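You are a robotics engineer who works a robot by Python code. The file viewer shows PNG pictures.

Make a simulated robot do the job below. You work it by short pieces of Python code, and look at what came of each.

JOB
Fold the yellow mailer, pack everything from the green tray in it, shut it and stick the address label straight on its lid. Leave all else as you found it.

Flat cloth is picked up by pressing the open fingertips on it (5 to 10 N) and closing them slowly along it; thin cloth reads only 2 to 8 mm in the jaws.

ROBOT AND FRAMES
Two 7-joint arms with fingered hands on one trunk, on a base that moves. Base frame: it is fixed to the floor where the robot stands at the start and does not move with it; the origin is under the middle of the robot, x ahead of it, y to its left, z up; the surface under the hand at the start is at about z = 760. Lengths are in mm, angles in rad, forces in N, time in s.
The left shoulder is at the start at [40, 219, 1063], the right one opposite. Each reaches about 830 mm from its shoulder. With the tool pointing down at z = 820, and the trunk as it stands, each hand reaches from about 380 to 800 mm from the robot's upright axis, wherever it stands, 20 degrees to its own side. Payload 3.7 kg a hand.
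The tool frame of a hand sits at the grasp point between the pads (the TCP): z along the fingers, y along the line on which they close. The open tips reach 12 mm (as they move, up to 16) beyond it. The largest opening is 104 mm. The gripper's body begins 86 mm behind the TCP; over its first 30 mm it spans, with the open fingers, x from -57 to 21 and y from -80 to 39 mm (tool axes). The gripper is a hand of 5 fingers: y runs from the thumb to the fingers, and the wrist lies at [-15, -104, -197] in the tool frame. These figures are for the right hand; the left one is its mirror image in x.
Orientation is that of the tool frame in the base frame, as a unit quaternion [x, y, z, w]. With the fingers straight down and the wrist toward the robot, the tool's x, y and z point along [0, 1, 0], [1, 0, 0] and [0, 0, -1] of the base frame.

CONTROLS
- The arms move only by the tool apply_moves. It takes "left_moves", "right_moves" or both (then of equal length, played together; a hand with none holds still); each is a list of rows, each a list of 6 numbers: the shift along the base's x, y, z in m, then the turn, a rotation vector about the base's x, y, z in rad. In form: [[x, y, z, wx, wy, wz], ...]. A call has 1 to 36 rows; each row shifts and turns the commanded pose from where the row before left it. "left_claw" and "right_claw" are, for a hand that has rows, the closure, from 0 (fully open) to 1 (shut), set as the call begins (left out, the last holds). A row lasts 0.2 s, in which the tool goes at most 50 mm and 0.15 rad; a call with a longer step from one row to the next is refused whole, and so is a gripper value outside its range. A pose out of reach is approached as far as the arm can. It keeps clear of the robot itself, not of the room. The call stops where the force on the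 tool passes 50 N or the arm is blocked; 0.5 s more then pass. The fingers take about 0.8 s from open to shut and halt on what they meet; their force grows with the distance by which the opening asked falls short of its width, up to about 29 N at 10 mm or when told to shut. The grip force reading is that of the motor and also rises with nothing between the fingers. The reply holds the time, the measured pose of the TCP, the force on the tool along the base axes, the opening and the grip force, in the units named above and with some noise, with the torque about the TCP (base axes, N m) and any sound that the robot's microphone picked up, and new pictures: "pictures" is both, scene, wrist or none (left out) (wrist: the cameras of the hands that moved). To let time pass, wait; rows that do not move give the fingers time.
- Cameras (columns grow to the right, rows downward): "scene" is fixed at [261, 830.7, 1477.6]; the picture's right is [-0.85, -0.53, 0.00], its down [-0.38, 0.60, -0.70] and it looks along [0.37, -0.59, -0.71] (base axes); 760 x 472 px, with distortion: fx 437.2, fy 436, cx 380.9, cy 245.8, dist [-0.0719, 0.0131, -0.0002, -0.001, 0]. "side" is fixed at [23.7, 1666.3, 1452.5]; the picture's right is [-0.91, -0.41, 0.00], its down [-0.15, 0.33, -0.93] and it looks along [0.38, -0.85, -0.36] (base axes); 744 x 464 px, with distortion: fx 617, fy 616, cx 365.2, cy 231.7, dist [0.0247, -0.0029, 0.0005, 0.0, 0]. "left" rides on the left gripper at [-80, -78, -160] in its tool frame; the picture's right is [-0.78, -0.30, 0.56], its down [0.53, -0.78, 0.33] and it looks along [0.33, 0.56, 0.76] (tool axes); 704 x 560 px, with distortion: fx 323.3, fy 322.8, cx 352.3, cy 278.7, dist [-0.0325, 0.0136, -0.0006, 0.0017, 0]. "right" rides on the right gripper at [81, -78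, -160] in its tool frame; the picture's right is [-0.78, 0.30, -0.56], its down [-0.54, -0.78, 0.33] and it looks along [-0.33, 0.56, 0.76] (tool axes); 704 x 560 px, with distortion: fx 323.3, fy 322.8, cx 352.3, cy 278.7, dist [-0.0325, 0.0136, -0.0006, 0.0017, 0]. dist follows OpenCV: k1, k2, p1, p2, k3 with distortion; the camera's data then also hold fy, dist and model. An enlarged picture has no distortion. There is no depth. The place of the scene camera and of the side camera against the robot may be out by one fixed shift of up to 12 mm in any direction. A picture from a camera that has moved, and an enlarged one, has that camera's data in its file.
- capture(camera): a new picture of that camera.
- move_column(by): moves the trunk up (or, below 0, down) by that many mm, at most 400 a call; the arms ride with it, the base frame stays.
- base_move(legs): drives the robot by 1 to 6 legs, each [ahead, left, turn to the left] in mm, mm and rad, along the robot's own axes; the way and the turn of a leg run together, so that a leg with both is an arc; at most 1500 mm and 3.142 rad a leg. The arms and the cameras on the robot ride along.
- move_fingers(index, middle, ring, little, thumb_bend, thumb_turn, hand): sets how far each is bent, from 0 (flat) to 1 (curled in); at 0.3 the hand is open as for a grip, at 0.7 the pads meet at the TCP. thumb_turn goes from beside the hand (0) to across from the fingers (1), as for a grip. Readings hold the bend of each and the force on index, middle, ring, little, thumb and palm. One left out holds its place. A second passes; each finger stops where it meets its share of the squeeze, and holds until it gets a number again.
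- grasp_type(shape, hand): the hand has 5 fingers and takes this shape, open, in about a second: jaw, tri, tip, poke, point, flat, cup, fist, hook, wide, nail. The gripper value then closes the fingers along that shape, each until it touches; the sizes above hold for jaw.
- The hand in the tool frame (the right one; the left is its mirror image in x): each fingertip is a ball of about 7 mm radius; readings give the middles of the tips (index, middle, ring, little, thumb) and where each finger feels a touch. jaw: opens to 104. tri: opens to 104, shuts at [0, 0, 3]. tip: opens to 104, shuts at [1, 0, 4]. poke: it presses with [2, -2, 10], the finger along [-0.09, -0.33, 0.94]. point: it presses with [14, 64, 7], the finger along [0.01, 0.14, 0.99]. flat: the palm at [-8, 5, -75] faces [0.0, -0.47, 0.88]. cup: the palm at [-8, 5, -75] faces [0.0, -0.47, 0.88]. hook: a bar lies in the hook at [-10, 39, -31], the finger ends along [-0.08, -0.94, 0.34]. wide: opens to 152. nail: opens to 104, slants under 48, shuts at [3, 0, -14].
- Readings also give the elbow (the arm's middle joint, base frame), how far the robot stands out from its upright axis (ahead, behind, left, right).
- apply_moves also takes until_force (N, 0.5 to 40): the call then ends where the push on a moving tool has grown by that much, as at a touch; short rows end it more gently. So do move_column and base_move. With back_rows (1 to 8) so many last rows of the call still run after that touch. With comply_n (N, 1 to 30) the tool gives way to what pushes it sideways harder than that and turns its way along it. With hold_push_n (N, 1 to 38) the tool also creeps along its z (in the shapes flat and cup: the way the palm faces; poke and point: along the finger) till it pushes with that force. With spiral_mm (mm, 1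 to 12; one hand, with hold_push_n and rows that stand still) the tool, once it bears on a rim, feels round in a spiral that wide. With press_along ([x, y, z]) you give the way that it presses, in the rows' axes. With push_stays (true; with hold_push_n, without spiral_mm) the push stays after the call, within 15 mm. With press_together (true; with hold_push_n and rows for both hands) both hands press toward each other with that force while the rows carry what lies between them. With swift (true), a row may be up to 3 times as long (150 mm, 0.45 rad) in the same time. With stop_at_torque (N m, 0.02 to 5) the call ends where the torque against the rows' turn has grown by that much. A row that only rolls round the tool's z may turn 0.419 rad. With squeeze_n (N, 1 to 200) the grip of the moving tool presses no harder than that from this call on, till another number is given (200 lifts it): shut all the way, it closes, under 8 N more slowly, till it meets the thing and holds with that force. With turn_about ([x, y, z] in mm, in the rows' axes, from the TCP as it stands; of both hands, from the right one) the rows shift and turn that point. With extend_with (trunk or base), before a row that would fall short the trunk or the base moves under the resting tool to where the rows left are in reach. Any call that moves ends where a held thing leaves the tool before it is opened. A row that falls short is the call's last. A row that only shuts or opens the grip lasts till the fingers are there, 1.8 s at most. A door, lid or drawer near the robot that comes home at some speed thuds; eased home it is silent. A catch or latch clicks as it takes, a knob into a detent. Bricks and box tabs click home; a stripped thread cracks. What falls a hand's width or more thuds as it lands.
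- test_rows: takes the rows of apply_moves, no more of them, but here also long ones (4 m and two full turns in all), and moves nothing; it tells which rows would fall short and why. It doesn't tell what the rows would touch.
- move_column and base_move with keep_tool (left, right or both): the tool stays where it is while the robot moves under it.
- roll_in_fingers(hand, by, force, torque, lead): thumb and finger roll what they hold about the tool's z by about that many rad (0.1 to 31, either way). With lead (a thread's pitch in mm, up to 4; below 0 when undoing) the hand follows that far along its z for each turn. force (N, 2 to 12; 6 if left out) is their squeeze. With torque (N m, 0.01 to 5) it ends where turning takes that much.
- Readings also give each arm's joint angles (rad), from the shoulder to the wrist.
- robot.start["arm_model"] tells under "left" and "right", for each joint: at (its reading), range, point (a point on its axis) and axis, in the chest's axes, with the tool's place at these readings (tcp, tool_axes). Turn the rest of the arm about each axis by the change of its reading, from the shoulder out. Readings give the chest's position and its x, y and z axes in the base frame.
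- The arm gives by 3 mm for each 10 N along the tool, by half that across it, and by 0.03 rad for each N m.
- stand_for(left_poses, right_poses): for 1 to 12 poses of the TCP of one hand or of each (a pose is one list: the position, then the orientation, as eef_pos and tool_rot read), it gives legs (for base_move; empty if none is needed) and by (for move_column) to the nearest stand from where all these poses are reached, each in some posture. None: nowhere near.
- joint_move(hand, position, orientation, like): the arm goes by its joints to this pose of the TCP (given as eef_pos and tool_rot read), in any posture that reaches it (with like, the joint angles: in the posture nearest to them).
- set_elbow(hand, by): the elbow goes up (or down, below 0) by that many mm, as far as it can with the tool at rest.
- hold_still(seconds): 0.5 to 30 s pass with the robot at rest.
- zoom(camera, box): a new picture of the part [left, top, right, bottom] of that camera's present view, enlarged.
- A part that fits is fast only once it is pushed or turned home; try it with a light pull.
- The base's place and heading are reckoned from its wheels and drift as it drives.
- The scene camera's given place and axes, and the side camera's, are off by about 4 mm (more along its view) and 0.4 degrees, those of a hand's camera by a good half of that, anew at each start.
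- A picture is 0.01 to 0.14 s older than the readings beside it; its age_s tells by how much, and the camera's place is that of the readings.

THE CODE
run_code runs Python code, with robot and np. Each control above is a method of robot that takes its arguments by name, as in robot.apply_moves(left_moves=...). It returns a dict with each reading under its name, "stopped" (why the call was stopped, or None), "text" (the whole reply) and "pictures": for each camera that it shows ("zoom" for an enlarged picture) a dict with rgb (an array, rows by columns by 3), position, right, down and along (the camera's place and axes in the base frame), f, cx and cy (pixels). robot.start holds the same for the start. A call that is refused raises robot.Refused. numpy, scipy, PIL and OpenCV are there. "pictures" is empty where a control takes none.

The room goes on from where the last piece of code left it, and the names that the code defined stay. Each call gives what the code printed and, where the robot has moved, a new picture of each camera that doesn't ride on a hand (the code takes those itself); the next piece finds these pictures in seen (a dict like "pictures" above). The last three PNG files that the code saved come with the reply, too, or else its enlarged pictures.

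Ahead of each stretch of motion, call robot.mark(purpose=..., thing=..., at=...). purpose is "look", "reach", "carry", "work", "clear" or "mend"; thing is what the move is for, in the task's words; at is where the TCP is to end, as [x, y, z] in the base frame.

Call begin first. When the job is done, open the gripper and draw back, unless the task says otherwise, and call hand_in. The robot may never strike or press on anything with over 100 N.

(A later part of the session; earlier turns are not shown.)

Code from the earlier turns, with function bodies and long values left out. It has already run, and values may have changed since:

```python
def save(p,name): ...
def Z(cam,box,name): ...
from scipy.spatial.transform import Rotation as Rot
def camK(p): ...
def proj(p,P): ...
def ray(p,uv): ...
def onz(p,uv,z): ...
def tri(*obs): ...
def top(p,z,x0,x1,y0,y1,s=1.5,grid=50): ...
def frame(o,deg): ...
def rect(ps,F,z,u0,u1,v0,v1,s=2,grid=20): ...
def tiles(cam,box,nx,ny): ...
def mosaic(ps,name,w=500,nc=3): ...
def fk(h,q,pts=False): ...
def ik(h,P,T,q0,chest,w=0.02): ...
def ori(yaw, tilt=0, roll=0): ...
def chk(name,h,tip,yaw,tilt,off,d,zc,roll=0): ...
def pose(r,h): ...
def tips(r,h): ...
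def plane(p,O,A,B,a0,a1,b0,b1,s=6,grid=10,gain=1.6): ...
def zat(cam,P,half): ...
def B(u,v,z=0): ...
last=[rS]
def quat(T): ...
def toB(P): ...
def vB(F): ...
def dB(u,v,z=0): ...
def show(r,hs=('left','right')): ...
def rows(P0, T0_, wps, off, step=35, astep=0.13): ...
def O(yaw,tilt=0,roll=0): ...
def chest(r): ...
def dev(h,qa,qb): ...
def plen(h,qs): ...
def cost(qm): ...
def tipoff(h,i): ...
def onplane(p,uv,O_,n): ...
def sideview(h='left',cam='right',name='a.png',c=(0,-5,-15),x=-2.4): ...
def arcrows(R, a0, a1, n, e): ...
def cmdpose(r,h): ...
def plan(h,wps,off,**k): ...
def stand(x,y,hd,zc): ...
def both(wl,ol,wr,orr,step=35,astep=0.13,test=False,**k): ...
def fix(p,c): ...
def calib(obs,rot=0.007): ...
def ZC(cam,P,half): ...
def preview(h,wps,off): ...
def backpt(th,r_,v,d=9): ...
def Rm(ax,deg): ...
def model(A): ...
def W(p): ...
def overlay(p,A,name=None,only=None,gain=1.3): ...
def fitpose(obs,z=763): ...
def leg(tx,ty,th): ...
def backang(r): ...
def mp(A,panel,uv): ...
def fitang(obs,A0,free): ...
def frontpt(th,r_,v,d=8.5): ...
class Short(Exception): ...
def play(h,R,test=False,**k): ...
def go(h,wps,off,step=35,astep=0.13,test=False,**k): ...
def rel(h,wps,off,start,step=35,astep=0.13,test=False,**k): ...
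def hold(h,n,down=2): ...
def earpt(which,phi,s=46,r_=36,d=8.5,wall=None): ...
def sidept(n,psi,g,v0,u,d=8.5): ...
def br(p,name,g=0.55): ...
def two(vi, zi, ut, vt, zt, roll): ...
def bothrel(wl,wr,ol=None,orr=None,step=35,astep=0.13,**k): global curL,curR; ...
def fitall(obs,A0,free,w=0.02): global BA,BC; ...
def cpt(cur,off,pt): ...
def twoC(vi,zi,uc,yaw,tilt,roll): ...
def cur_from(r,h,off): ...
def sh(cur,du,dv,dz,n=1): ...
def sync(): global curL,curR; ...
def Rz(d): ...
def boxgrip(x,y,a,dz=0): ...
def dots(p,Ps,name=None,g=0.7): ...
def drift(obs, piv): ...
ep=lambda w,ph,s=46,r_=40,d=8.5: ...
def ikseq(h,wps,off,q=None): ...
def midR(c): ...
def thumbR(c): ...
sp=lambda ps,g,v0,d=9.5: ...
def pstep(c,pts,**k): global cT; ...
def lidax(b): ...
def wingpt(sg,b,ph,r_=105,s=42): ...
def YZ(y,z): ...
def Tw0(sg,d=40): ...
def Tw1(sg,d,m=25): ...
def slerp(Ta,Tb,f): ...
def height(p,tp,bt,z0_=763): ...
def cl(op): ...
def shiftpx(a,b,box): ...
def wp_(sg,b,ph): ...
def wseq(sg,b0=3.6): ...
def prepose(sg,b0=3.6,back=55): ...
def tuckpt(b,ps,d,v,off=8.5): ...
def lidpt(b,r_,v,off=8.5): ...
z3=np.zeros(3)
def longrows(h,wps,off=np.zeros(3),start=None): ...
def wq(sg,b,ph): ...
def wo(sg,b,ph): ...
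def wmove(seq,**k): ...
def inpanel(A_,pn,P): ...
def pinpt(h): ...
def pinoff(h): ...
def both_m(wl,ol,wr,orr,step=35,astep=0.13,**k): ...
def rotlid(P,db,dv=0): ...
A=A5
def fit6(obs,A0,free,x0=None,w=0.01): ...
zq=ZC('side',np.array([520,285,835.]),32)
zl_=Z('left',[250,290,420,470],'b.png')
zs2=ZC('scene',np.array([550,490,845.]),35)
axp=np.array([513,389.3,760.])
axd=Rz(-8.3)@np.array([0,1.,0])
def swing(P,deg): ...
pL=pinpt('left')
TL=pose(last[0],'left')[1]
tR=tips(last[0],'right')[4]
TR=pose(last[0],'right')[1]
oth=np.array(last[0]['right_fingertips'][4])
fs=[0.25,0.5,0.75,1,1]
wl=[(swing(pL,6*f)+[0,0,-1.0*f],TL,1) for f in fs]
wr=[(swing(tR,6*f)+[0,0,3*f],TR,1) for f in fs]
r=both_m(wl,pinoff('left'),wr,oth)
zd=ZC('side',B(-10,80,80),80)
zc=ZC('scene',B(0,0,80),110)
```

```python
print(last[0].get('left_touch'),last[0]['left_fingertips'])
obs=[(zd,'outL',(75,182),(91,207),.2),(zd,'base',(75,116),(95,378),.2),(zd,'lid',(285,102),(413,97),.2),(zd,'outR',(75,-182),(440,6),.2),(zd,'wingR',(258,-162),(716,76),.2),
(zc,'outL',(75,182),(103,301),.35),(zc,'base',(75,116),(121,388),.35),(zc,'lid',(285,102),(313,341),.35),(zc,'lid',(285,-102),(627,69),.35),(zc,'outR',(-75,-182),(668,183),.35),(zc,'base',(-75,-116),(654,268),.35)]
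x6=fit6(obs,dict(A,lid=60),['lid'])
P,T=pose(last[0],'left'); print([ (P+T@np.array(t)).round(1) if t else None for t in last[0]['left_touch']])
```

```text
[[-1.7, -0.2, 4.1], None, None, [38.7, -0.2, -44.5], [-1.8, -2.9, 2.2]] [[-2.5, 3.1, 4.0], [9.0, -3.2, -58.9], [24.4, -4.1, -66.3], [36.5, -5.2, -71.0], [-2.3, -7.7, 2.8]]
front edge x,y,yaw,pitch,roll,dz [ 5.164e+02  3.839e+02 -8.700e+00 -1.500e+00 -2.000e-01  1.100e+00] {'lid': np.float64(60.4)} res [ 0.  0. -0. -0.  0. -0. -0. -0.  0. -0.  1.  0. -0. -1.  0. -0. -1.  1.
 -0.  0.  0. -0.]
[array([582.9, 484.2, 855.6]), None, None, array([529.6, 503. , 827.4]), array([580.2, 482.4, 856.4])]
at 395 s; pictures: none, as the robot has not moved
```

```python
BC=np.array([590.5,372.6,760.]); BA=-8.7
PL,TL=pose(last[0],'left'); print(toB(PL).round(1),toB(tips(last[0],'right')).round(1))
oH=O(-30,-20)
robot.mark(purpose='clear',thing='left wing of the mailer lid',at=[float(x) for x in B(-20,195,185)])
r=robot.apply_moves(left_moves=[list(dB(-2,1,1)/1000)+[0,0,0],[0]*6],left_claw=0.84); show(r)
PL,TL=pose(r,'left'); p=toB(PL)
wps=[(B(p[0]-14,p[1]+1,p[2]+2),TL,1),(B(p[0]-44,p[1]+5,p[2]+5),TL,2),(B(p[0]-52,p[1]+40,p[2]+10),slerp(TL,oH,0.05)),(B(-62,195,140),slerp(TL,oH,0.35)),(B(-20,205,180),slerp(TL,oH,0.7)),(B(15,185,180),oH)]
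ikseq('left',wps+[(B(35,62,85),oH),(B(35,62,75),O(-30,-8))],z3)
r=go('left',wps,z3,astep=0.145,pictures='wrist'); show(r,('right',)); 
zd=ZC('side',B(-10,40,90),80); br(zd,'c.png',0.7); zc=ZC('scene',B(0,0,80),110); br(zc,'b.png',0.7); pwl=r['pictures']['left']; br(pwl,'a.png',0.8)
```

```text
[-28.6 110.2  94.9] [[  1.   42.5 174.9]
 [-30.1  -2.1 211.8]
 [-22.4 -17.1 218.9]
 [-17.6 -27.4 225.4]
 [-49.8  -7.9 154.1]]
t 396.2 stopped: None
  left tcpB [-28.5 111.   95.4] F(uvz) [-1.1 -0.3 -0.3] ff [0.1, 0.0, 0.0, 2.1, 0.0, 0.0] q [ 0.27  0.31 -0.8   1.88 -0.81 -1.25  2.7 ] elb [170. 680. 835.]
     tipsB [[-21.7, 124.3, 94.6], [-76.7, 117.8, 99.2], [-89.7, 116.2, 84.1], [-94.8, 115.6, 73.5], [-29.5, 95.1, 96.1]]
  right tcpB [-23.7  16.7 168.5] F(uvz) [-0.  -0.5  1.8] ff [0.0, 0.0, 0.0, 0.0, 1.9, 0.0] q [ 1.29  0.52 -1.35  1.84  0.73 -0.98  0.8 ] elb [ 345.   14. 1051.]
     tipsB [[1.0, 42.4, 175.2], [-29.9, -2.2, 212.3], [-22.2, -17.3, 219.3], [-17.4, -27.5, 225.8], [-47.7, -8.4, 155.6]]
  # left joints allow a turn about the tool's z of: [6.283, -1.745]
  ik [-43. 112.  97.] [ 0.24  0.33 -0.8   1.92 -0.82 -1.26  2.7 ] 0 0.0
  ik [-73. 116. 100.] [ 0.17  0.37 -0.81  2.03 -0.85 -1.3   2.7 ] 0 0.0
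  ik [-81. 151. 105.] [ 0.16  0.55 -0.76  2.12 -0.69 -1.22  2.63] 0 0.0
  ik [-62. 195. 140.] [ 0.58  1.07 -0.86  2.14  0.21 -0.84  2.01] 0 0.0
  ik [-20. 205. 180.] [ 1.04  0.83 -0.82  1.66  1.17 -1.21  0.57] 0 0.0
  ik [ 15. 185. 180.] [ 1.38  0.43 -1.03  1.06  1.22 -1.58 -0.13] 0 0.0
  ik [35. 62. 85.] [ 1.27  0.15 -1.13  0.9   1.1  -1.38 -0.01] 0 0.0
  ik [35. 62. 75.] [ 1.15  0.3  -1.08  1.18  1.03 -1.22  0.08] 0 0.0
t 401.3 stopped: None
  left tcpB [ 12.9 185.  181.1] F(uvz) [ 0.2  0.7 -0.3] ff [0.0, 0.0, 0.1, 0.0, 0.0, 0.0] q [ 1.48  0.48 -1.24  1.09  1.39 -1.49 -0.09] elb [ 364.  726. 1107.]
     tipsB [[23.0, 177.8, 172.8], [27.4, 186.3, 226.9], [36.2, 200.6, 236.9], [42.8, 210.0, 241.1], [-0.7, 192.7, 184.1]]
  # left joints allow a turn about the tool's z of: [0.698, -2.094]
t 401.3 stopped: None
  right tcpB [-24.   16.9 168.5] F(uvz) [ 1.5  0.9 -0.4] ff [0.0, 0.0, 0.1, 0.0, 0.7, 0.0] q [ 1.29  0.52 -1.35  1.85  0.73 -0.98  0.8 ] elb [ 343.   14. 1053.]
     tipsB [[0.7, 42.5, 175.3], [-30.4, -2.1, 212.2], [-22.7, -17.2, 219.3], [-17.9, -27.5, 225.8], [-48.9, -7.7, 155.3]]
  # left joints allow a turn about the tool's z of: [0.698, -2.094]
at 401 s; pictures: scene, side, c.png, b.png, a.png
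```

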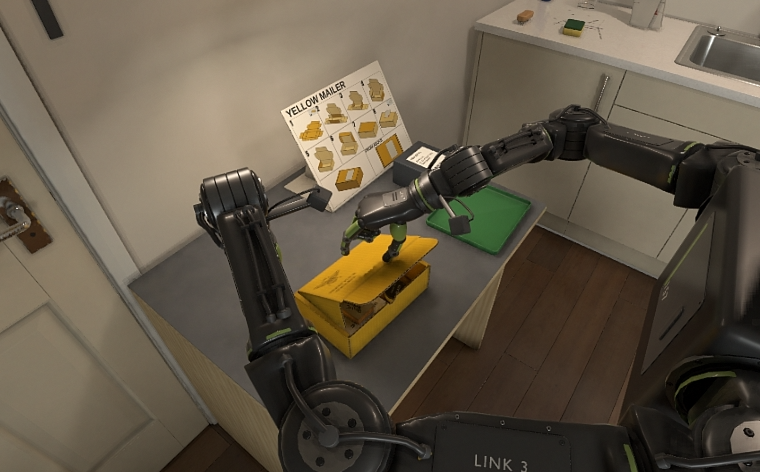

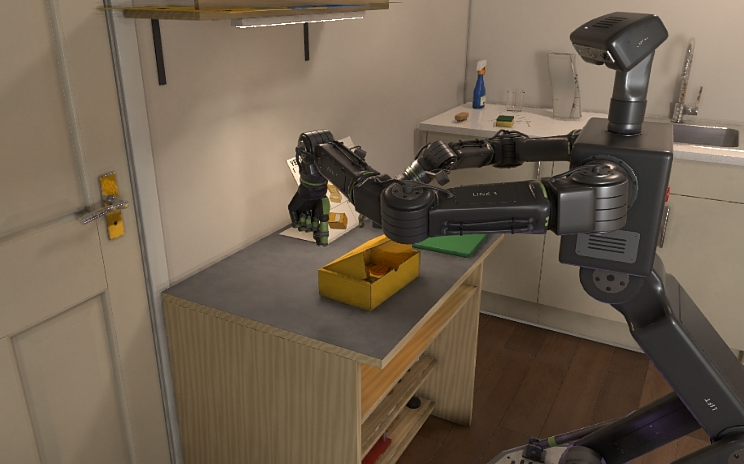

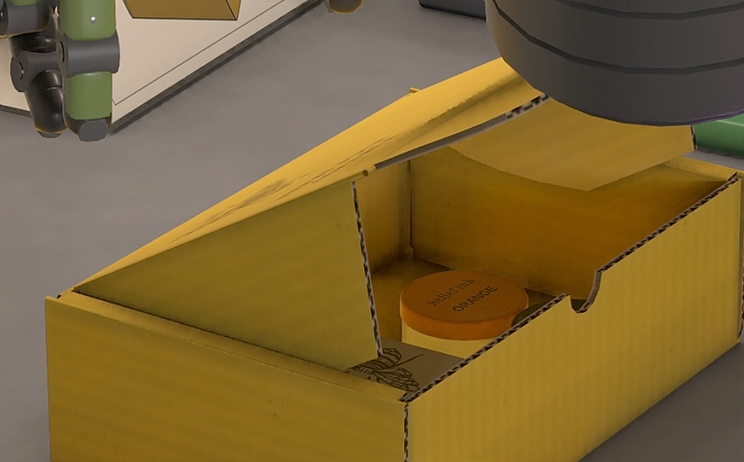

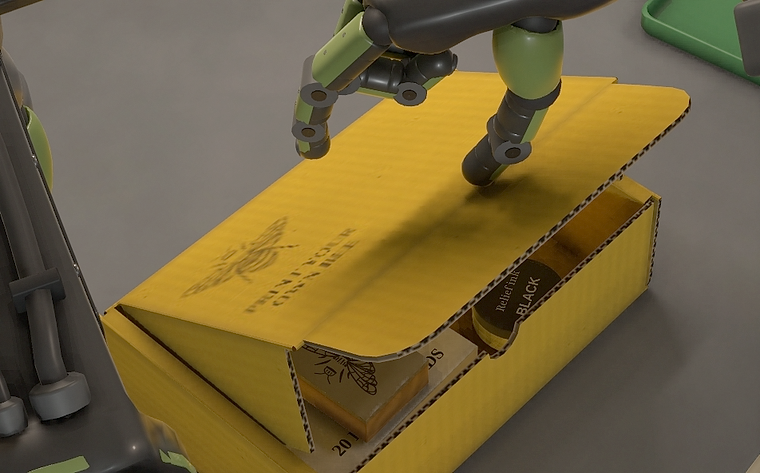

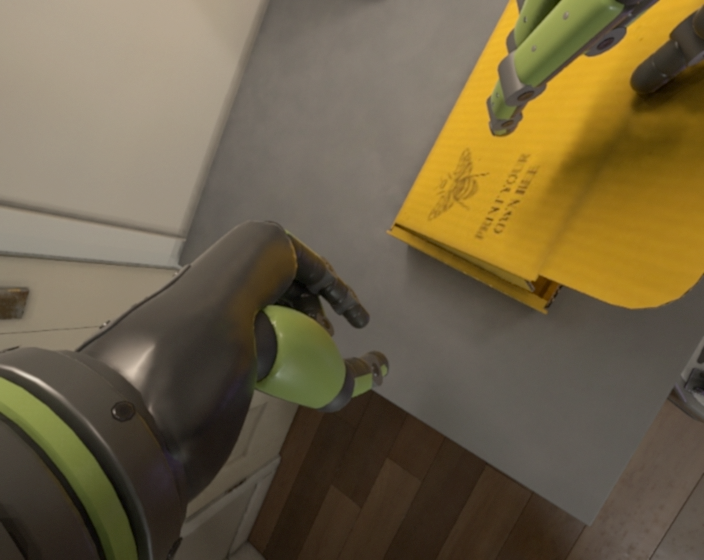

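```python
obs=[(zd,'outL',(75,182),(45,297),.2),(zd,'lid',(285,102),(365,173),.2),(zd,'outR',(75,-182),(413,90),.2),(zd,'wingR',(258,-162),(694,149),.2),(zd,'wingL',(258,162),(380,356),.2),(zd,'outL',(-75,182),(402,402),.2),
(zc,'lid',(285,102),(292,348),.35),(zc,'lid',(285,-102),(615,78),.35),(zc,'outR',(-75,-182),(661,199),.35),(zc,'base',(-75,-116),(648,285),.35),(zc,'wingL',(258,162),(312,452),.35),(pwl,'outL',(75,182),(388,232),1),(pwl,'outL',(-75,182),(545,314),1)]
A=fitall(obs,dict(A,lid=58,wingL=87,wingR=87),['lid','wingL','wingR'],w=0.01)
tR=tips(last[0],'right')[4]; TR=pose(last[0],'right')[1]; oth=np.array(last[0]['right_fingertips'][4]); print(toB(tR))
robot.mark(purpose='mend',thing='mailer lid, feeling for the stop it met',at=[float(x) for x in rotlid(tR,9)-TR@oth])
R=rows(*pose(last[0],'right'),[(rotlid(tR,1.5*i),TR,1) for i in range(1,7)],oth)
r=robot.apply_moves(right_moves=R,until_force=4); show(r,('right',))
zd=ZC('side',B(-10,40,90),80); br(zd,'c.png',0.7)
```

```text
BC [589.3 376.2 760. ] BA -9.5 moved uv -1.7 3.3 turn -0.8
{'back': 90, 'lid': 58.6, 'front': 90, 'efL': 90, 'ebL': 90, 'outL': 90, 'topL': 90, 'inL': 90, 'efR': 90, 'ebR': 90, 'outR': 90, 'topR': 90, 'inR': 90, 'wingL': 88.6, 'wingR': 86.0} res [ 0.  1. -0. -1. -0.  1.  0.  0.  0.  0.  1.  2. -0. -0. -2.  1. -1.  2.
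  0.  2.  0.  0. -2. -1.  1. -2.]
[-47.02333046 -11.68491601 155.31253299]
t 403.0 stopped: None
  right tcpB [-34.6  11.5 148. ] F(uvz) [2.2 0.3 1.3] ff [0.0, 0.0, 0.1, 0.0, 2.2, 0.0] q [ 1.24  0.53 -1.36  1.88  0.66 -0.98  0.84] elb [ 339.   14. 1036.]
     tipsB [[-10.3, 37.5, 154.7], [-40.6, -7.5, 191.8], [-32.7, -22.5, 198.8], [-27.8, -32.6, 205.3], [-60.0, -14.0, 135.0]]
  # right joints allow a turn about the tool's z of: [2.443, -3.316]
at 403 s; pictures: scene, side, c.png
```

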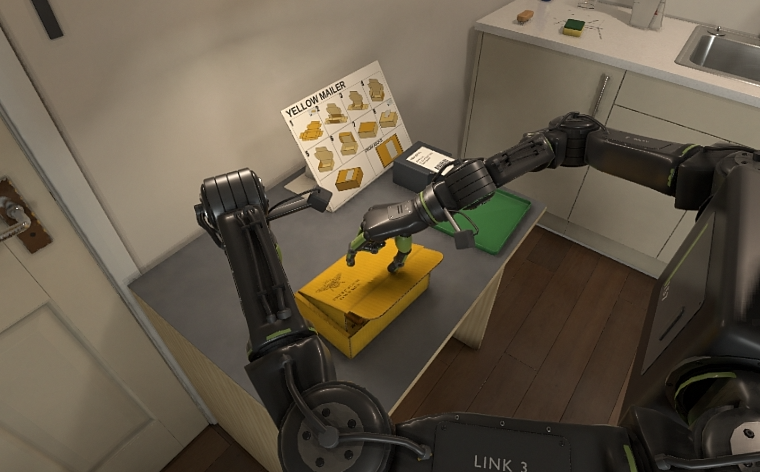

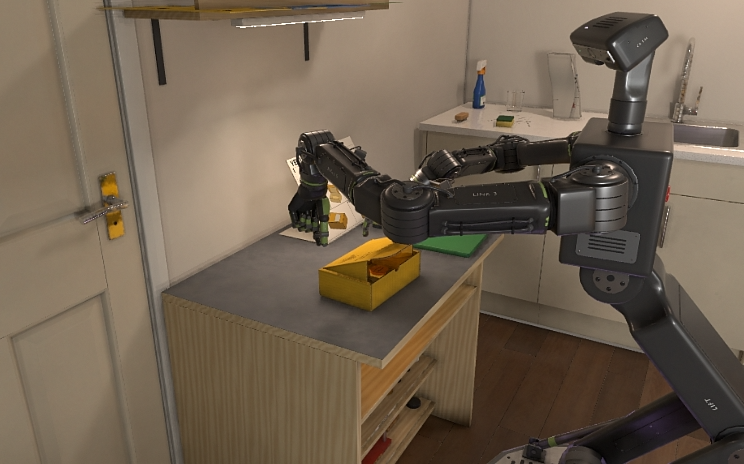

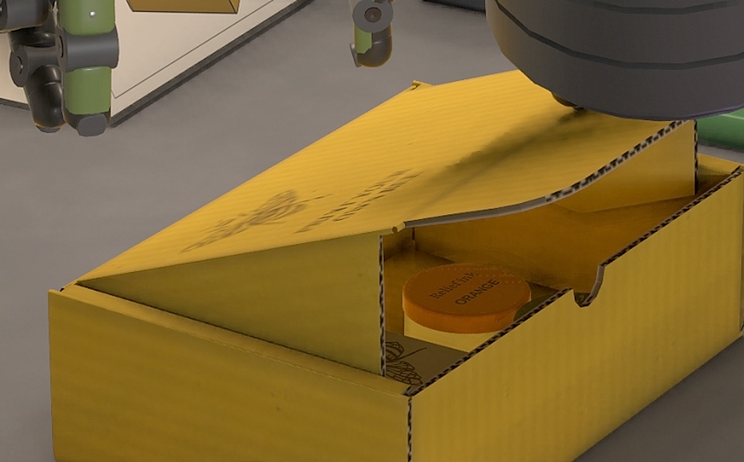

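```python
tR=tips(last[0],'right')[4]; TR=pose(last[0],'right')[1]; oth=np.array(last[0]['right_fingertips'][4])
o1=O(10,0); oL=O(-72,10); oix=np.array([-1.3,57.5,3.1])
wr=[(rotlid(tR,-d),TR,1) for d in (3,7,11,15,19,23)]+[(rotlid(tR,-26)+[0,0,14],TR,1),(B(-25,-6,235),slerp(TR,o1,0.3),1),(B(-75,4,258),slerp(TR,o1,0.7),2),(B(-122,12,256),o1,2)]
PL,TL=pose(last[0],'left'); iL=PL+TL@oix
wl=[(iL,TL,7),(B(88,85,150),slerp(TL,oL,0.55),4),(B(92,30,112),oL,3),(B(90,20,80),oL,1),(B(88,20,56),oL,2)]
robot.mark(purpose='reach',thing='back wall and tuck flap of the mailer',at=[float(x) for x in wl[-1][0]-oL@oix])
ikseq('left',wl[1:],oix); ikseq('right',wr[-3:]+[(B(-118,12,205),O(10,-5)),(B(-115,12,125),O(10,-5))],oth)
for w in wl: print('  L thumb',toB(w[0]+w[1]@(np.array([0,-58,2.2])-oix)).round(0))
r=both_m(wl,oix,wr,oth,astep=0.145,left_claw=0.0,pictures='wrist')
pwl,pwr=r['pictures']['left'],r['pictures']['right']; br(pwl,'a.png',0.8); br(pwr,'b.png',0.8)
zd=ZC('side',B(-10,40,110),90); br(zd,'c.png',0.7)
```

```text
ik [ 88.  85. 150.] [ 1.37  0.38 -1.09  0.89  1.56 -1.31 -0.65] 0 0.0
  ik [ 92.  30. 112.] [ 1.3   0.17 -0.94  0.47  1.72 -1.31 -1.31] 0 0.0
  ik [90. 20. 80.] [ 1.26  0.14 -0.94  0.43  1.72 -1.26 -1.36] 0 0.0
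  ik [88. 20. 56.] [ 1.24  0.11 -0.94  0.35  1.73 -1.24 -1.43] 0 0.0
  ik [-25.  -6. 235.] [ 1.46  0.4  -1.27  1.69  0.89 -1.23  0.84] 0 0.0
  ik [-75.   4. 258.] [ 1.55  0.29 -1.27  1.74  0.92 -1.56  1.15] 0 0.0
  ik [-122.   12.  256.] [ 1.57  0.2  -1.28  1.77  0.97 -1.79  1.39] 0 0.0
  ik [-118.   12.  205.] [ 1.48  0.21 -1.33  1.73  0.95 -1.72  1.37] 0 0.0
  ik [-115.   12.  125.] [ 1.35  0.23 -1.44  1.72  0.82 -1.6   1.41] 0 0.0
  L thumb [-36. 209. 198.]
  L thumb [ 20. 178. 158.]
  L thumb [ 58. 139.  93.]
  L thumb [ 56. 129.  61.]
  L thumb [ 54. 129.  37.]
rows 17 13
t 407.8 stopped: None
  left tcpB [71.4 75.2 48.7] F(uvz) [-0.5 -0.6  0. ] ff [0.1, 0.1, 0.2, 0.0, 0.1, 0.0] q [ 1.23  0.14 -0.99  0.41  1.77 -1.22 -1.4 ] elb [ 376.  622. 1033.]
     tipsB [[88.9, 21.2, 56.5], [75.2, 89.7, 94.4], [89.7, 99.3, 103.4], [100.1, 104.0, 107.7], [54.3, 131.4, 37.8]]
  right tcpB [-85.9  19.8 259.4] F(uvz) [ 0.4 -0.  -0.1] ff [0.0, 0.0, 0.0, 0.1, 0.0, 0.0] q [ 1.62  0.21 -1.33  1.78  1.01 -1.76  1.42] elb [ 386.  107. 1148.]
     tipsB [[-50.6, 27.0, 255.6], [-88.7, 10.2, 306.4], [-88.7, -6.1, 314.7], [-88.6, -16.9, 322.1], [-123.5, 13.3, 256.3]]
  # left joints allow a turn about the tool's z of: [0.0, -1.745]
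  # right joints allow a turn about the tool's z of: [1.745, -2.793]
at 409 s; pictures: scene, side, a.png, b.png, c.png
```

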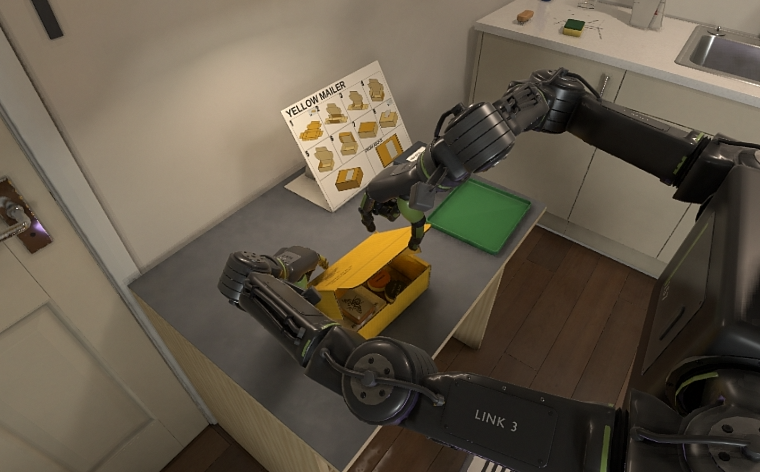

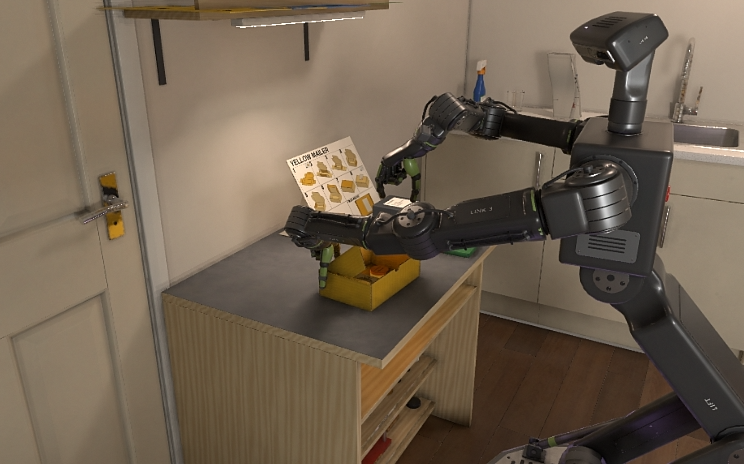

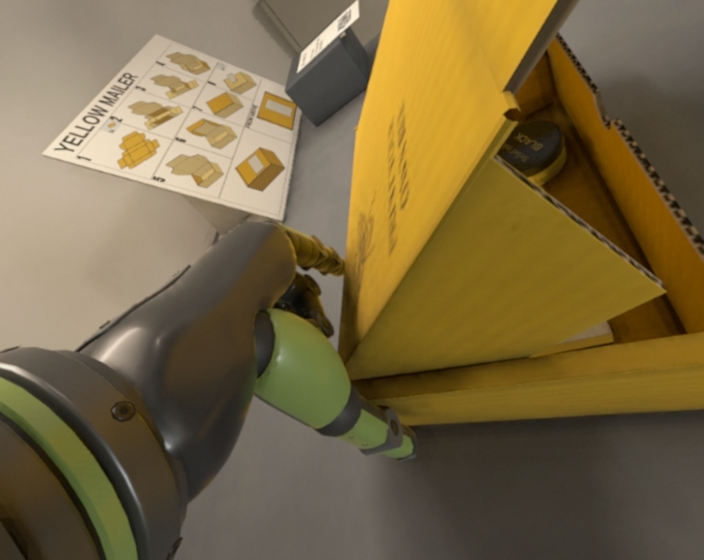

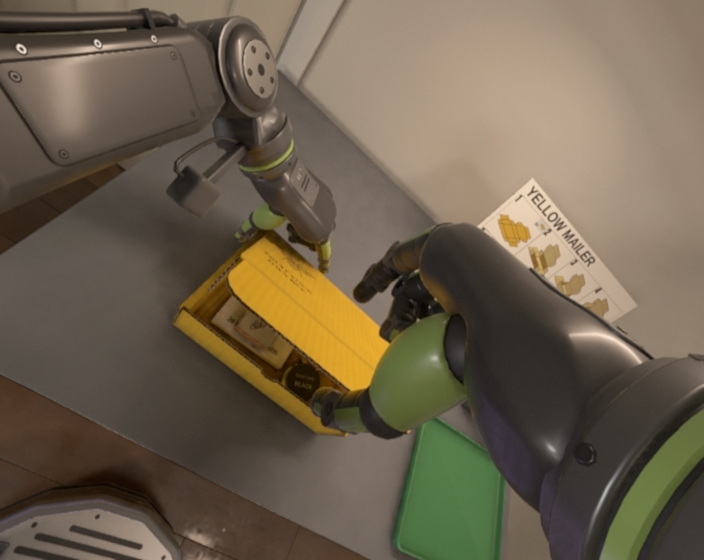

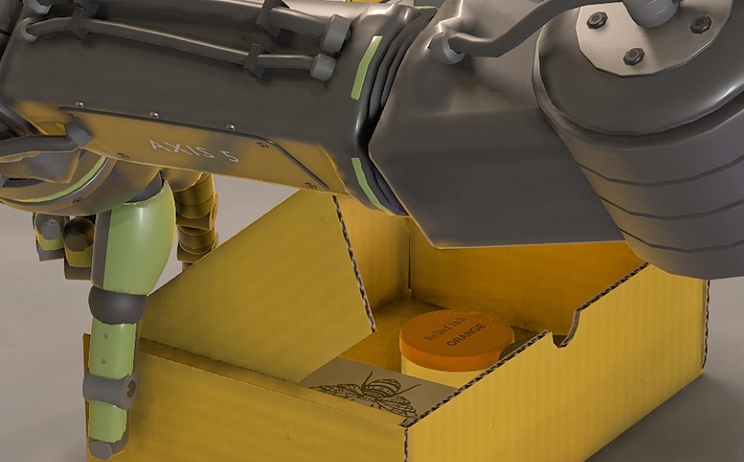

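```python
r=robot.apply_moves(left_moves=[list(dB(-3.5,0,0)/1000)+[0,0,0]]*2); show(r,('left',))
r=robot.move_fingers(hand='right',index=0.78); show(r,('right',)); print(r['right_bend'],r['right_fingertips'])
pwl=robot.capture(camera='left')['pictures']['left']; pwr=robot.capture(camera='right')['pictures']['right']
zc=ZC('scene',B(-20,0,130),110); br(zc,'c.png',0.7)
zb=Z('right',[270,215,450,375],'b.png'); br(zb,'b.png',0.7); br(pwl,'a.png',0.8)
```

```text
t 411.8 stopped: None
  left tcpB [65.5 76.3 49.9] F(uvz) [ 0.8  0.1 -0.1] ff [0.7, 0.0, 0.0, 0.0, 0.1, 0.1] q [ 1.2   0.19 -1.    0.54  1.76 -1.2  -1.33] elb [ 371.  642. 1022.]
     tipsB [[84.5, 20.6, 57.8], [69.3, 90.7, 95.5], [83.8, 100.4, 104.5], [94.2, 105.1, 108.8], [48.2, 132.4, 39.0]]
  # left joints allow a turn about the tool's z of: [0.0, -1.745]
t 413.2 stopped: None
  right tcpB [-85.7  19.4 259.5] F(uvz) [0.1 0.5 0.9] ff [0.1, 0.1, 0.0, 0.0, 0.0, 0.1] q [ 1.62  0.21 -1.33  1.78  1.01 -1.76  1.42] elb [ 386.  107. 1148.]
     tipsB [[-71.9, 29.0, 257.3], [-88.6, 9.8, 306.5], [-88.6, -6.5, 314.8], [-88.4, -17.3, 322.2], [-121.3, 12.8, 256.4]]
[0.66, 0.93, 0.95, 0.96, 0.49, 1.0] [[7.1, 15.3, 2.2], [-9.2, -4.3, -47.0], [-25.3, -7.1, -55.2], [-36.0, -8.8, -62.5], [-0.3, -36.2, 3.0]]
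at 415 s; pictures: scene, side, c.png, b.png, a.png
```

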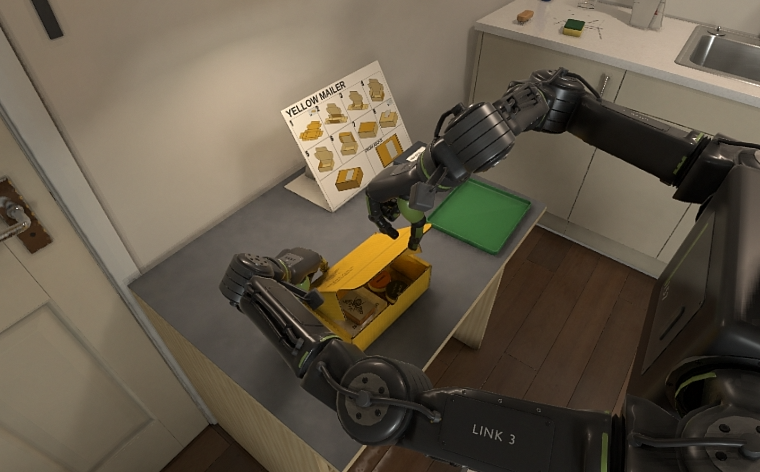

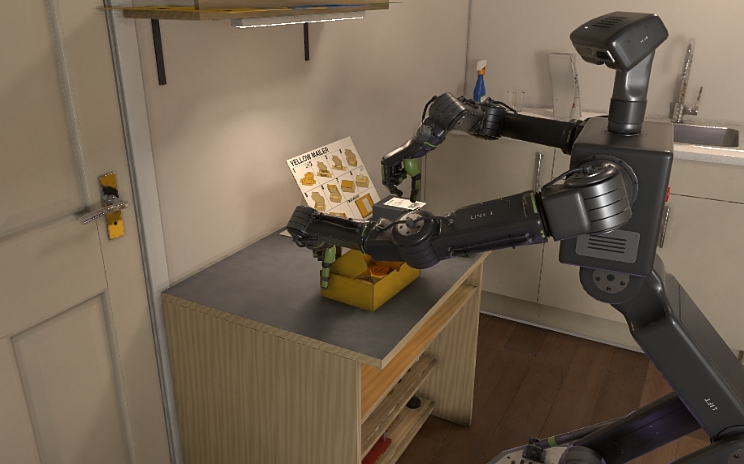

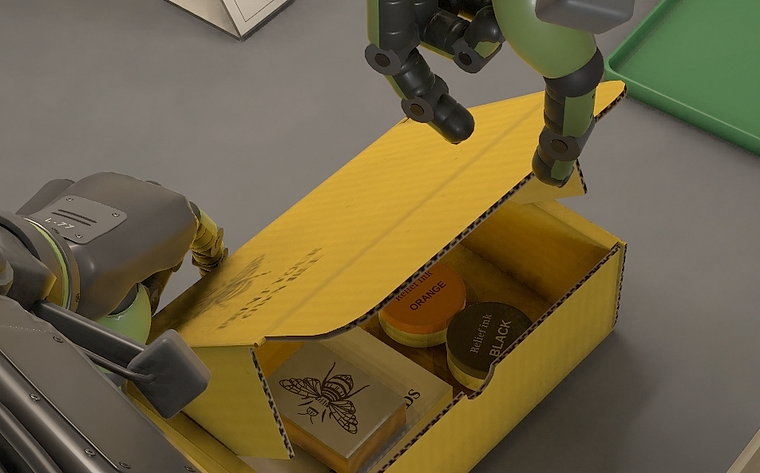

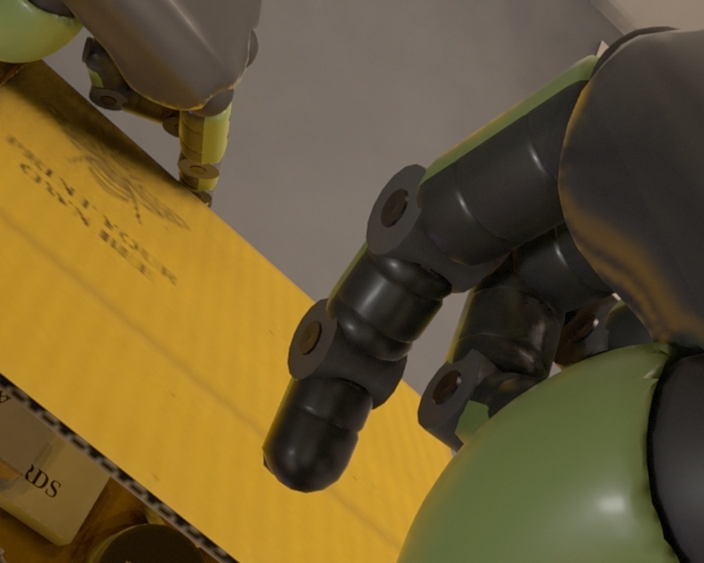

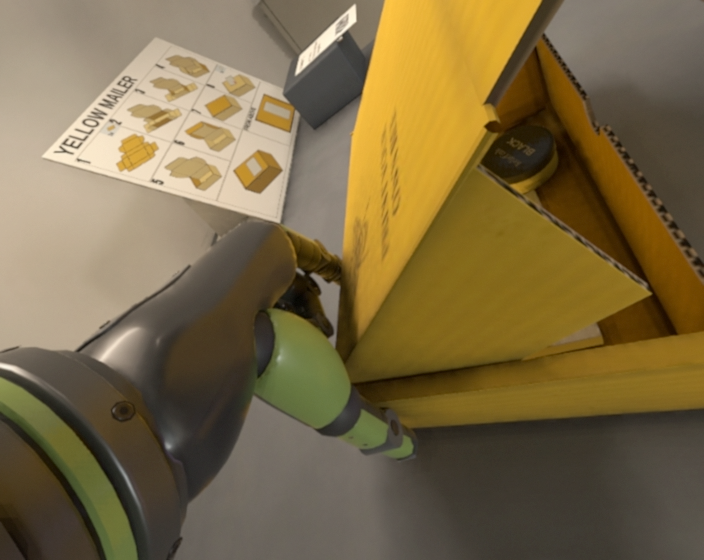

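```python
r=robot.hold_still(seconds=0.5); show(r); print(r['right_bend'],r['right_fingertips'],r.get('left_touch'))
obs=[(zc,'lid',(285,102),(254,345),.35),(zc,'outR',(-75,-182),(627,243),.35),(zc,'base',(-75,-116),(613,329),.35),(zc,'wingL',(258,162),(291,458),.35),(zc,'wingR',(258,-162),(585,193),.35),(zc,'outR',(75,-182),(405,118),.2),
(pwl,'lid',(284,102),(493,124),.4),(pwl,'wingL',(258,162),(650,293),.4),(pwl,'outR',(75,-182),(352,133),.5),(pwr,'outL',(-75,182),(173,325),0.0)]
A=fitall(obs,dict(A,lid=47,wingL=87,wingR=87),['lid','wingL','wingR'],w=0.01)
P,T=pose(r,'right')
for nm,a_,b_ in (('PIP',(395,206),(382,60)),('DIP',(310,337),(418,110)),('tip',(305,457),(455,124))):
    p,e=tri((zb,a_),(zc,b_)); o,v=ray(zb,a_); ot,vt=(o-P)@T,v@T; xx=17 if nm!='tip' else 7.5
    print(nm,((p-P)@T).round(1),e,(ot+vt*(xx-ot[0])/vt[0]).round(1))
# tuck edge: points on it in two pictures
def edgefit(pic,px,b):
    o,v=ray(pic,px); o=toB(o); v=vB(v); best=None
    for ps_ in np.arange(-10,30,0.5):
        e=toB(tuckpt(b,ps_,61,0,0)); d=abs((e[0]-o[0])*v[2]-(e[2]-o[2])*v[0])/np.hypot(v[0],v[2])
        if best is None or d<best[0]: best=(round(d,1),ps_,e.round(1))
    return best
print(edgefit(zc,(450,243),A['lid']),edgefit(zb,(110,470),A['lid']))
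def uz(pic,px): o,v=ray(pic,px); return toB(o)[[0,2]],vB(v)[[0,2]]
(o1_,v1),(o2_,v2)=uz(zc,(450,243)),uz(zb,(110,470)); t=np.linalg.solve(np.c_[v1,-v2],o2_-o1_); print('edge uz',(o1_+t[0]*v1).round(1))
overlay(zc,dict(A,tuck=4),'c.png',gain=1.5,only=['wingL','lid','tuck','front','outR']); overlay(pwl,dict(A,tuck=4),'a.png',only=['wingL','lid','tuck','front','outR','outL'])
```

```text
t 417.1 stopped: None
  left tcpB [64.5 75.3 49.7] F(uvz) [0.7 0.9 0.6] ff [0.0, 0.0, 0.0, 0.0, 0.1, 0.0] q [ 1.2   0.19 -1.    0.54  1.76 -1.21 -1.33] elb [ 371.  640. 1021.]
     tipsB [[82.7, 20.3, 58.3], [68.3, 89.8, 95.3], [82.8, 99.5, 104.3], [93.3, 104.2, 108.6], [47.4, 131.4, 38.7]]
  right tcpB [-85.8  19.7 259.5] F(uvz) [0.6 0.  1.3] ff [0.0, 0.1, 0.0, 0.0, 0.0, 0.0] q [ 1.62  0.21 -1.33  1.78  1.01 -1.76  1.42] elb [ 386.  107. 1148.]
     tipsB [[-94.9, 23.2, 270.0], [-88.6, 10.1, 306.5], [-88.6, -6.2, 314.8], [-88.5, -17.0, 322.2], [-121.4, 13.1, 256.4]]
[0.78, 0.93, 0.95, 0.96, 0.55, 1.0] [[5.0, -8.3, -10.6], [-9.2, -4.3, -47.0], [-25.3, -7.1, -55.2], [-36.0, -8.8, -62.5], [-0.3, -36.2, 3.0]] None
BC [584.7 375.9 760. ] BA -8.0 moved uv -4.5 -1.0 turn 1.4
{'back': 90, 'lid': 50.1, 'front': 90, 'efL': 90, 'ebL': 90, 'outL': 90, 'topL': 90, 'inL': 90, 'efR': 90, 'ebR': 90, 'outR': 90, 'topR': 90, 'inR': 90, 'wingL': 86.3, 'wingR': 84.3} res [ 3.  2. -1.  2.  1.  0.  1.  3.  1.  1. -0. -0. -2.  1.  1. -1. -2.  1.
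  0. -0.]
PIP [  8.1  34.  -23.9] [1.5, 1.5] [ 17.   20.  -39.1]
DIP [ 3.5 19.4 -0.3] [2.6, 2.6] [ 17.    0.5 -27.1]
tip [-8.9  7.2 12.1] [4.7, 4.7] [  7.5 -12.6 -19.5]
(np.float64(0.0), np.float64(-3.0), array([-80.9,   0. , 202.8])) (np.float64(0.1), np.float64(-0.5), array([-82.7,  -0. , 200.8]))
edge uz [-89.7 218.2]
at 417 s; pictures: scene, side, c.png, a.png
```

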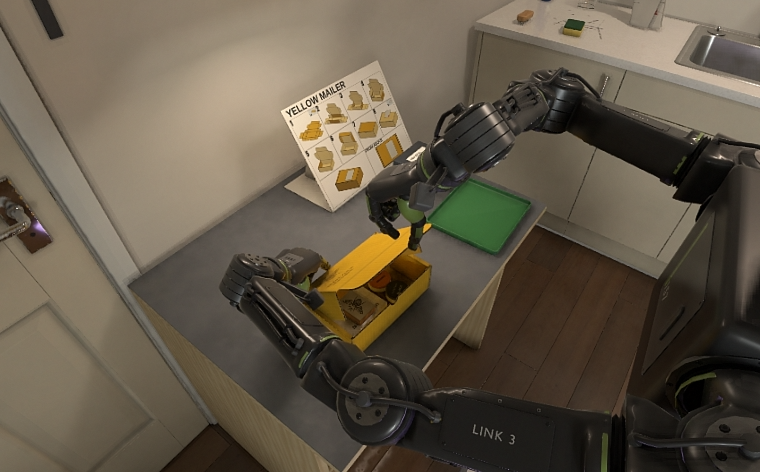

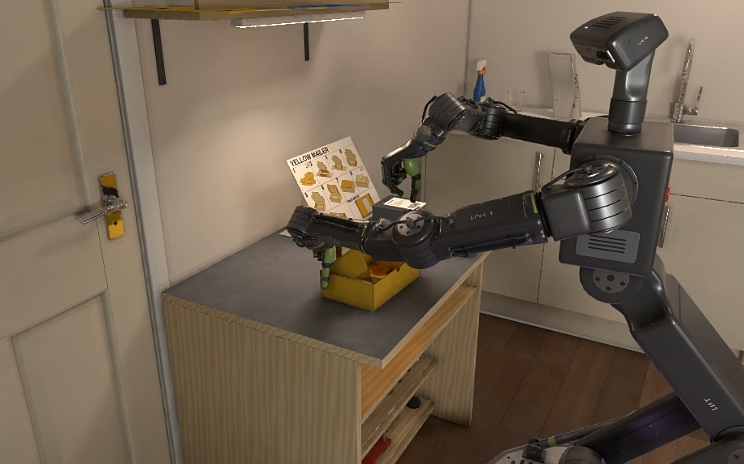

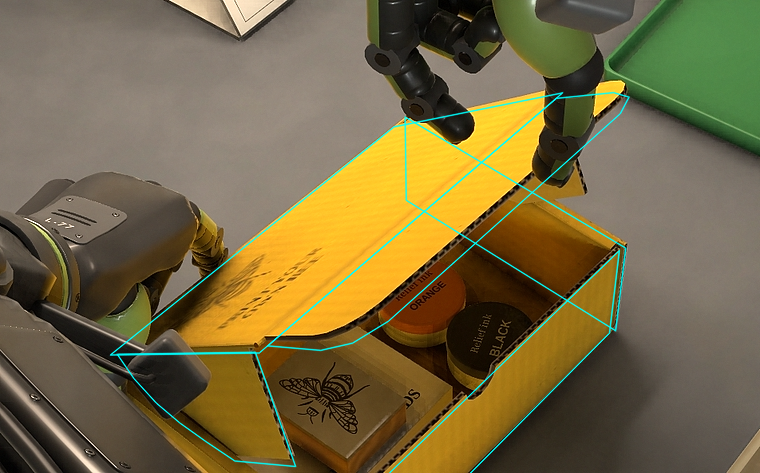

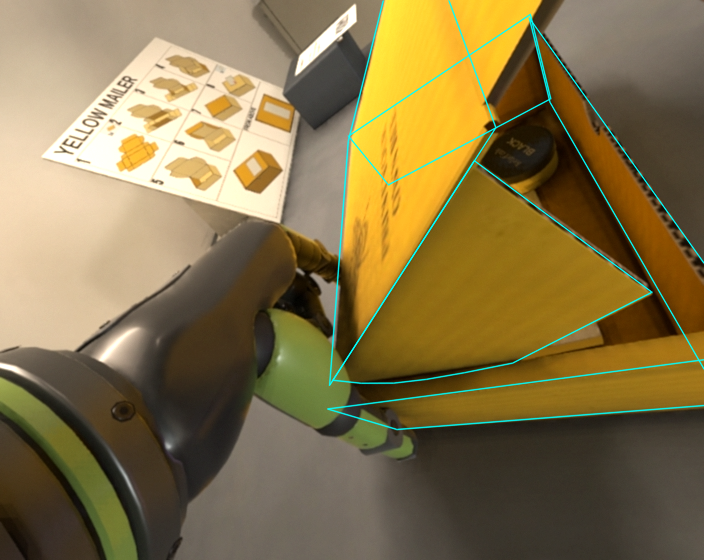

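```python
o1=pose(last[0],'right')[1]; C1=np.array([6,15.9,-13.3]); VK=float(toB(tips(last[0],'left')[0])[1]); print(VK,toB(tips(last[0],'left')[0]))
b0=49.5; nrm=dB(-np.cos(np.radians(60)),0,np.sin(np.radians(60)))
c0=tuckpt(b0,0,61,VK,1.5)
wps=[(c0+nrm*25+[0,0,8],o1,2),(c0+nrm*8,o1,1),(c0+nrm*1,o1,1)]+[(tuckpt(b,p,61,VK,1.5)+dB(du,0,0),o1,1) for b,p,du in [(49.5,4,1),(49.5,10,1.5),(49.5,17,2),(49.5,25,2.5),(49.5,33,2.5),(49.5,41,2.5),(49.5,50,2.5)]]
robot.mark(purpose='work',thing='tuck flap of the mailer lid',at=[float(x) for x in wps[-1][0]-o1@C1])
R=rows(*pose(last[0],'right'),wps,C1)
r=play('right',R,squeeze_n=200,pictures='wrist'); show(r,('left',)); print(r.get('right_touch'),r['right_fingertips'],r.get('left_touch'))
pwl=robot.capture(camera='left')['pictures']['left']; br(pwl,'a.png',0.8)
zb=Z('right',[250,195,470,395],'b.png'); br(zb,'b.png',0.7)
zc=ZC('scene',B(-20,0,130),110); br(zc,'c.png',0.7)
```

```text
19.17223585760633 [87.66210802 19.17223586 58.32656196]
t 420.3 stopped: None
  right tcpB [-107.    11.1  139.1] F(uvz) [-6.3  0.7  3.3] ff [8.7, 0.0, 0.1, 0.0, 0.1, 0.1] q [ 1.42  0.27 -1.51  1.94  0.78 -1.68  1.58] elb [ 375.   92. 1081.]
     tipsB [[-116.7, 15.0, 148.1], [-110.2, 1.4, 186.1], [-110.6, -14.9, 194.3], [-110.7, -25.7, 201.7], [-142.7, 5.4, 135.9]]
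  # right joints allow a turn about the tool's z of: [1.745, -4.014]
t 420.3 stopped: None
  left tcpB [73.6 75.9 53. ] F(uvz) [5.6 0.6 2.1] ff [5.8, 0.0, 0.0, 0.0, 0.0, 0.1] q [ 1.2   0.19 -1.    0.53  1.76 -1.2  -1.32] elb [ 371.  640. 1025.]
     tipsB [[91.0, 20.0, 61.4], [77.7, 90.5, 98.6], [92.3, 100.0, 107.5], [102.8, 104.6, 111.8], [57.2, 132.2, 41.9]]
  # right joints allow a turn about the tool's z of: [1.745, -4.014]
[[1.9, -3.6, -3.2], None, None, None, None] [[5.3, -9.0, -9.1], [-9.2, -4.3, -47.0], [-25.3, -7.1, -55.2], [-36.0, -8.8, -62.5], [-0.3, -36.2, 3.0]] [[-6.0, 54.8, -7.9], None, None, None, None]
at 420 s; pictures: scene, side, a.png, b.png, c.png
```

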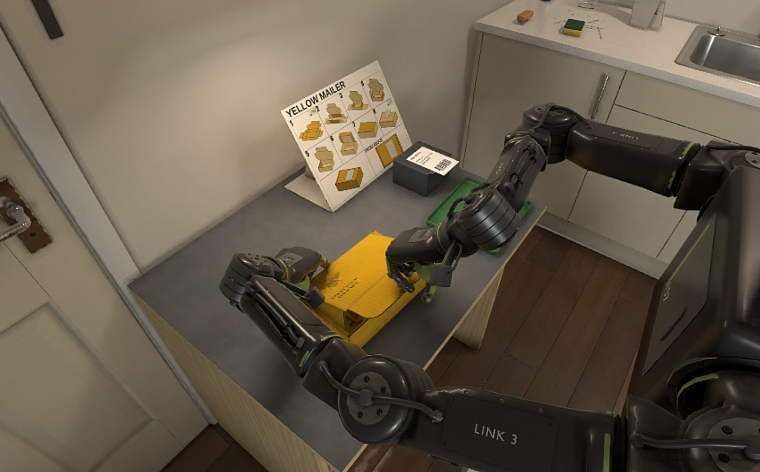

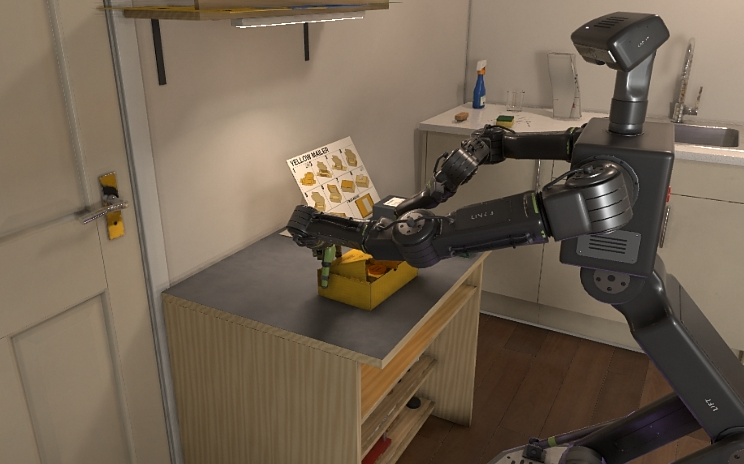

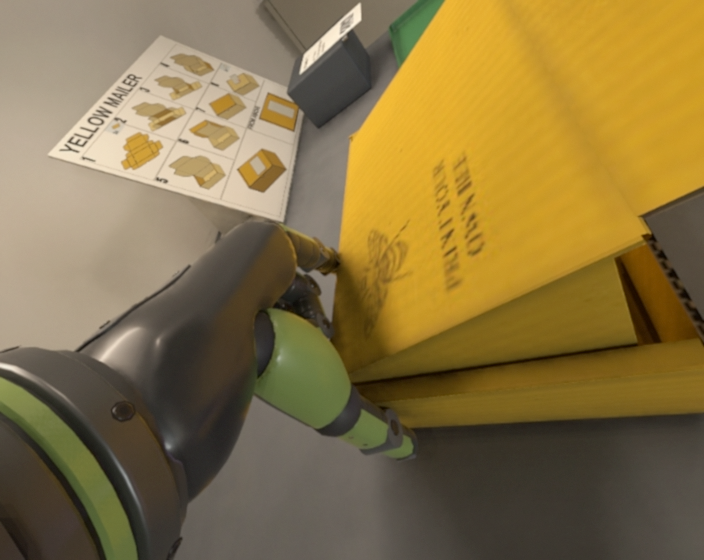

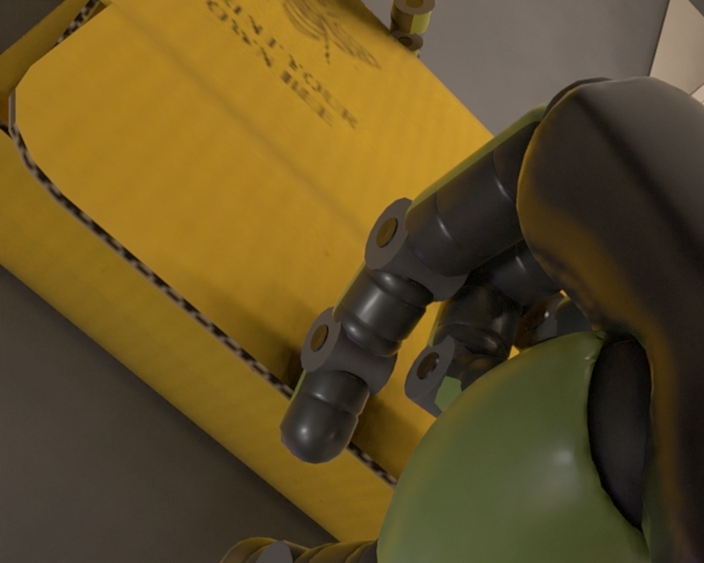

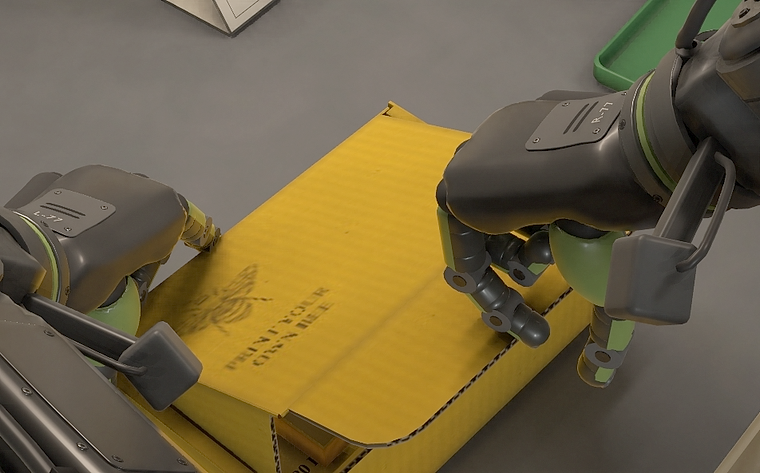

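```python
def fitstate(obs,A0,free,contact=None,w=0.01):
    A_=fitall(obs,A0,free,w=w); return A_
pwr=r['pictures']['right']
obs=[(zc,'lid',(285,102),(280,415),.35),(zc,'outR',(75,-182),(390,101),.35),(zc,'tuck',(346,78),(397,441),.15),
(pwl,'lid',(284,102),(647,236),.5),(pwl,'outR',(75,-182),(353,133),1),(zb,'tuck',(346,78),(28,165),.1)]
zd=ZC('side',B(-10,60,60),80); br(zd,'c.png',0.7)
print([proj(zd,mp(A,pn,uv)).round(0) for pn,uv in (('outL',(-75,182)),('base',(-75,116)),('base',(75,116)),('base',(-75,-116)))])
```

```text
[array([446., 304.]), array([443., 486.]), array([ 79., 374.]), array([766., 232.])]
at 420 s; pictures: c.png
```

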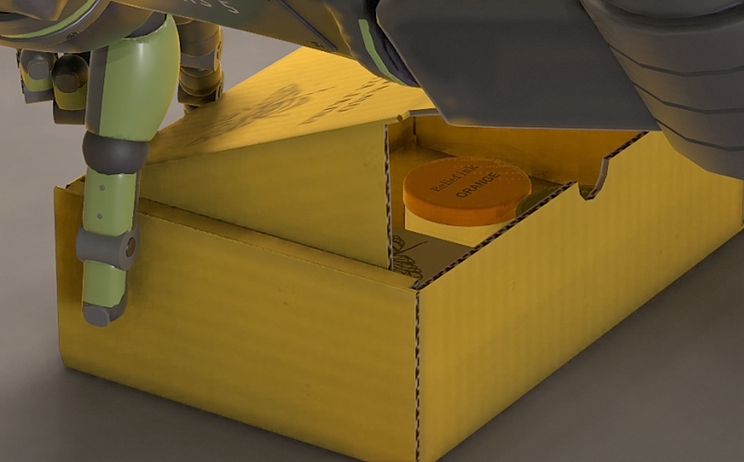

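```python
obs+=[(zd,'outL',(-75,182),(414,292),.2),(zd,'outL',(75,182),(54,187),.2),(zd,'base',(75,116),(62,362),.2),(zd,'lid',(285,102),(402,117),.2)]
A=fitall(obs,dict(A,lid=64,tuck=20),['lid','tuck'],w=0.01)
P,T=pose(last[0],'right'); cp=P+T@np.array(last[0]['right_touch'][0]); print('touch',toB(cp).round(1),'model tip',toB(tuckpt(A['lid'],A['tuck'],61,0,1.5)).round(1),'L idx',toB(tips(last[0],'left')[0]).round(1))
overlay(zc,A,'c.png',gain=1.5,only=['lid','tuck','front','outR']); overlay(zb,A,'b.png',gain=1.5,only=['lid','tuck','front'])
```

```text
BC [588.1 376.8 760. ] BA -9.7 moved uv 3.3 1.4 turn -1.7
{'back': 90, 'lid': 67.2, 'front': 90, 'efL': 90, 'ebL': 90, 'outL': 90, 'topL': 90, 'inL': 90, 'efR': 90, 'ebR': 90, 'outR': 90, 'topR': 90, 'inR': 90, 'wingL': 86.3, 'wingR': 84.3, 'tuck': 4.9} res [-0.  2.  2.  4.  3. -1. -2.  0.  1.  2.  1.  1.  2.  2.  2.  2.  1.  1.
  0.  0.]
touch [-114.4    7.8  142.3] model tip [-115.9   -0.   145.1] L idx [87.2 21.1 61.4]
at 420 s; pictures: c.png, b.png
```

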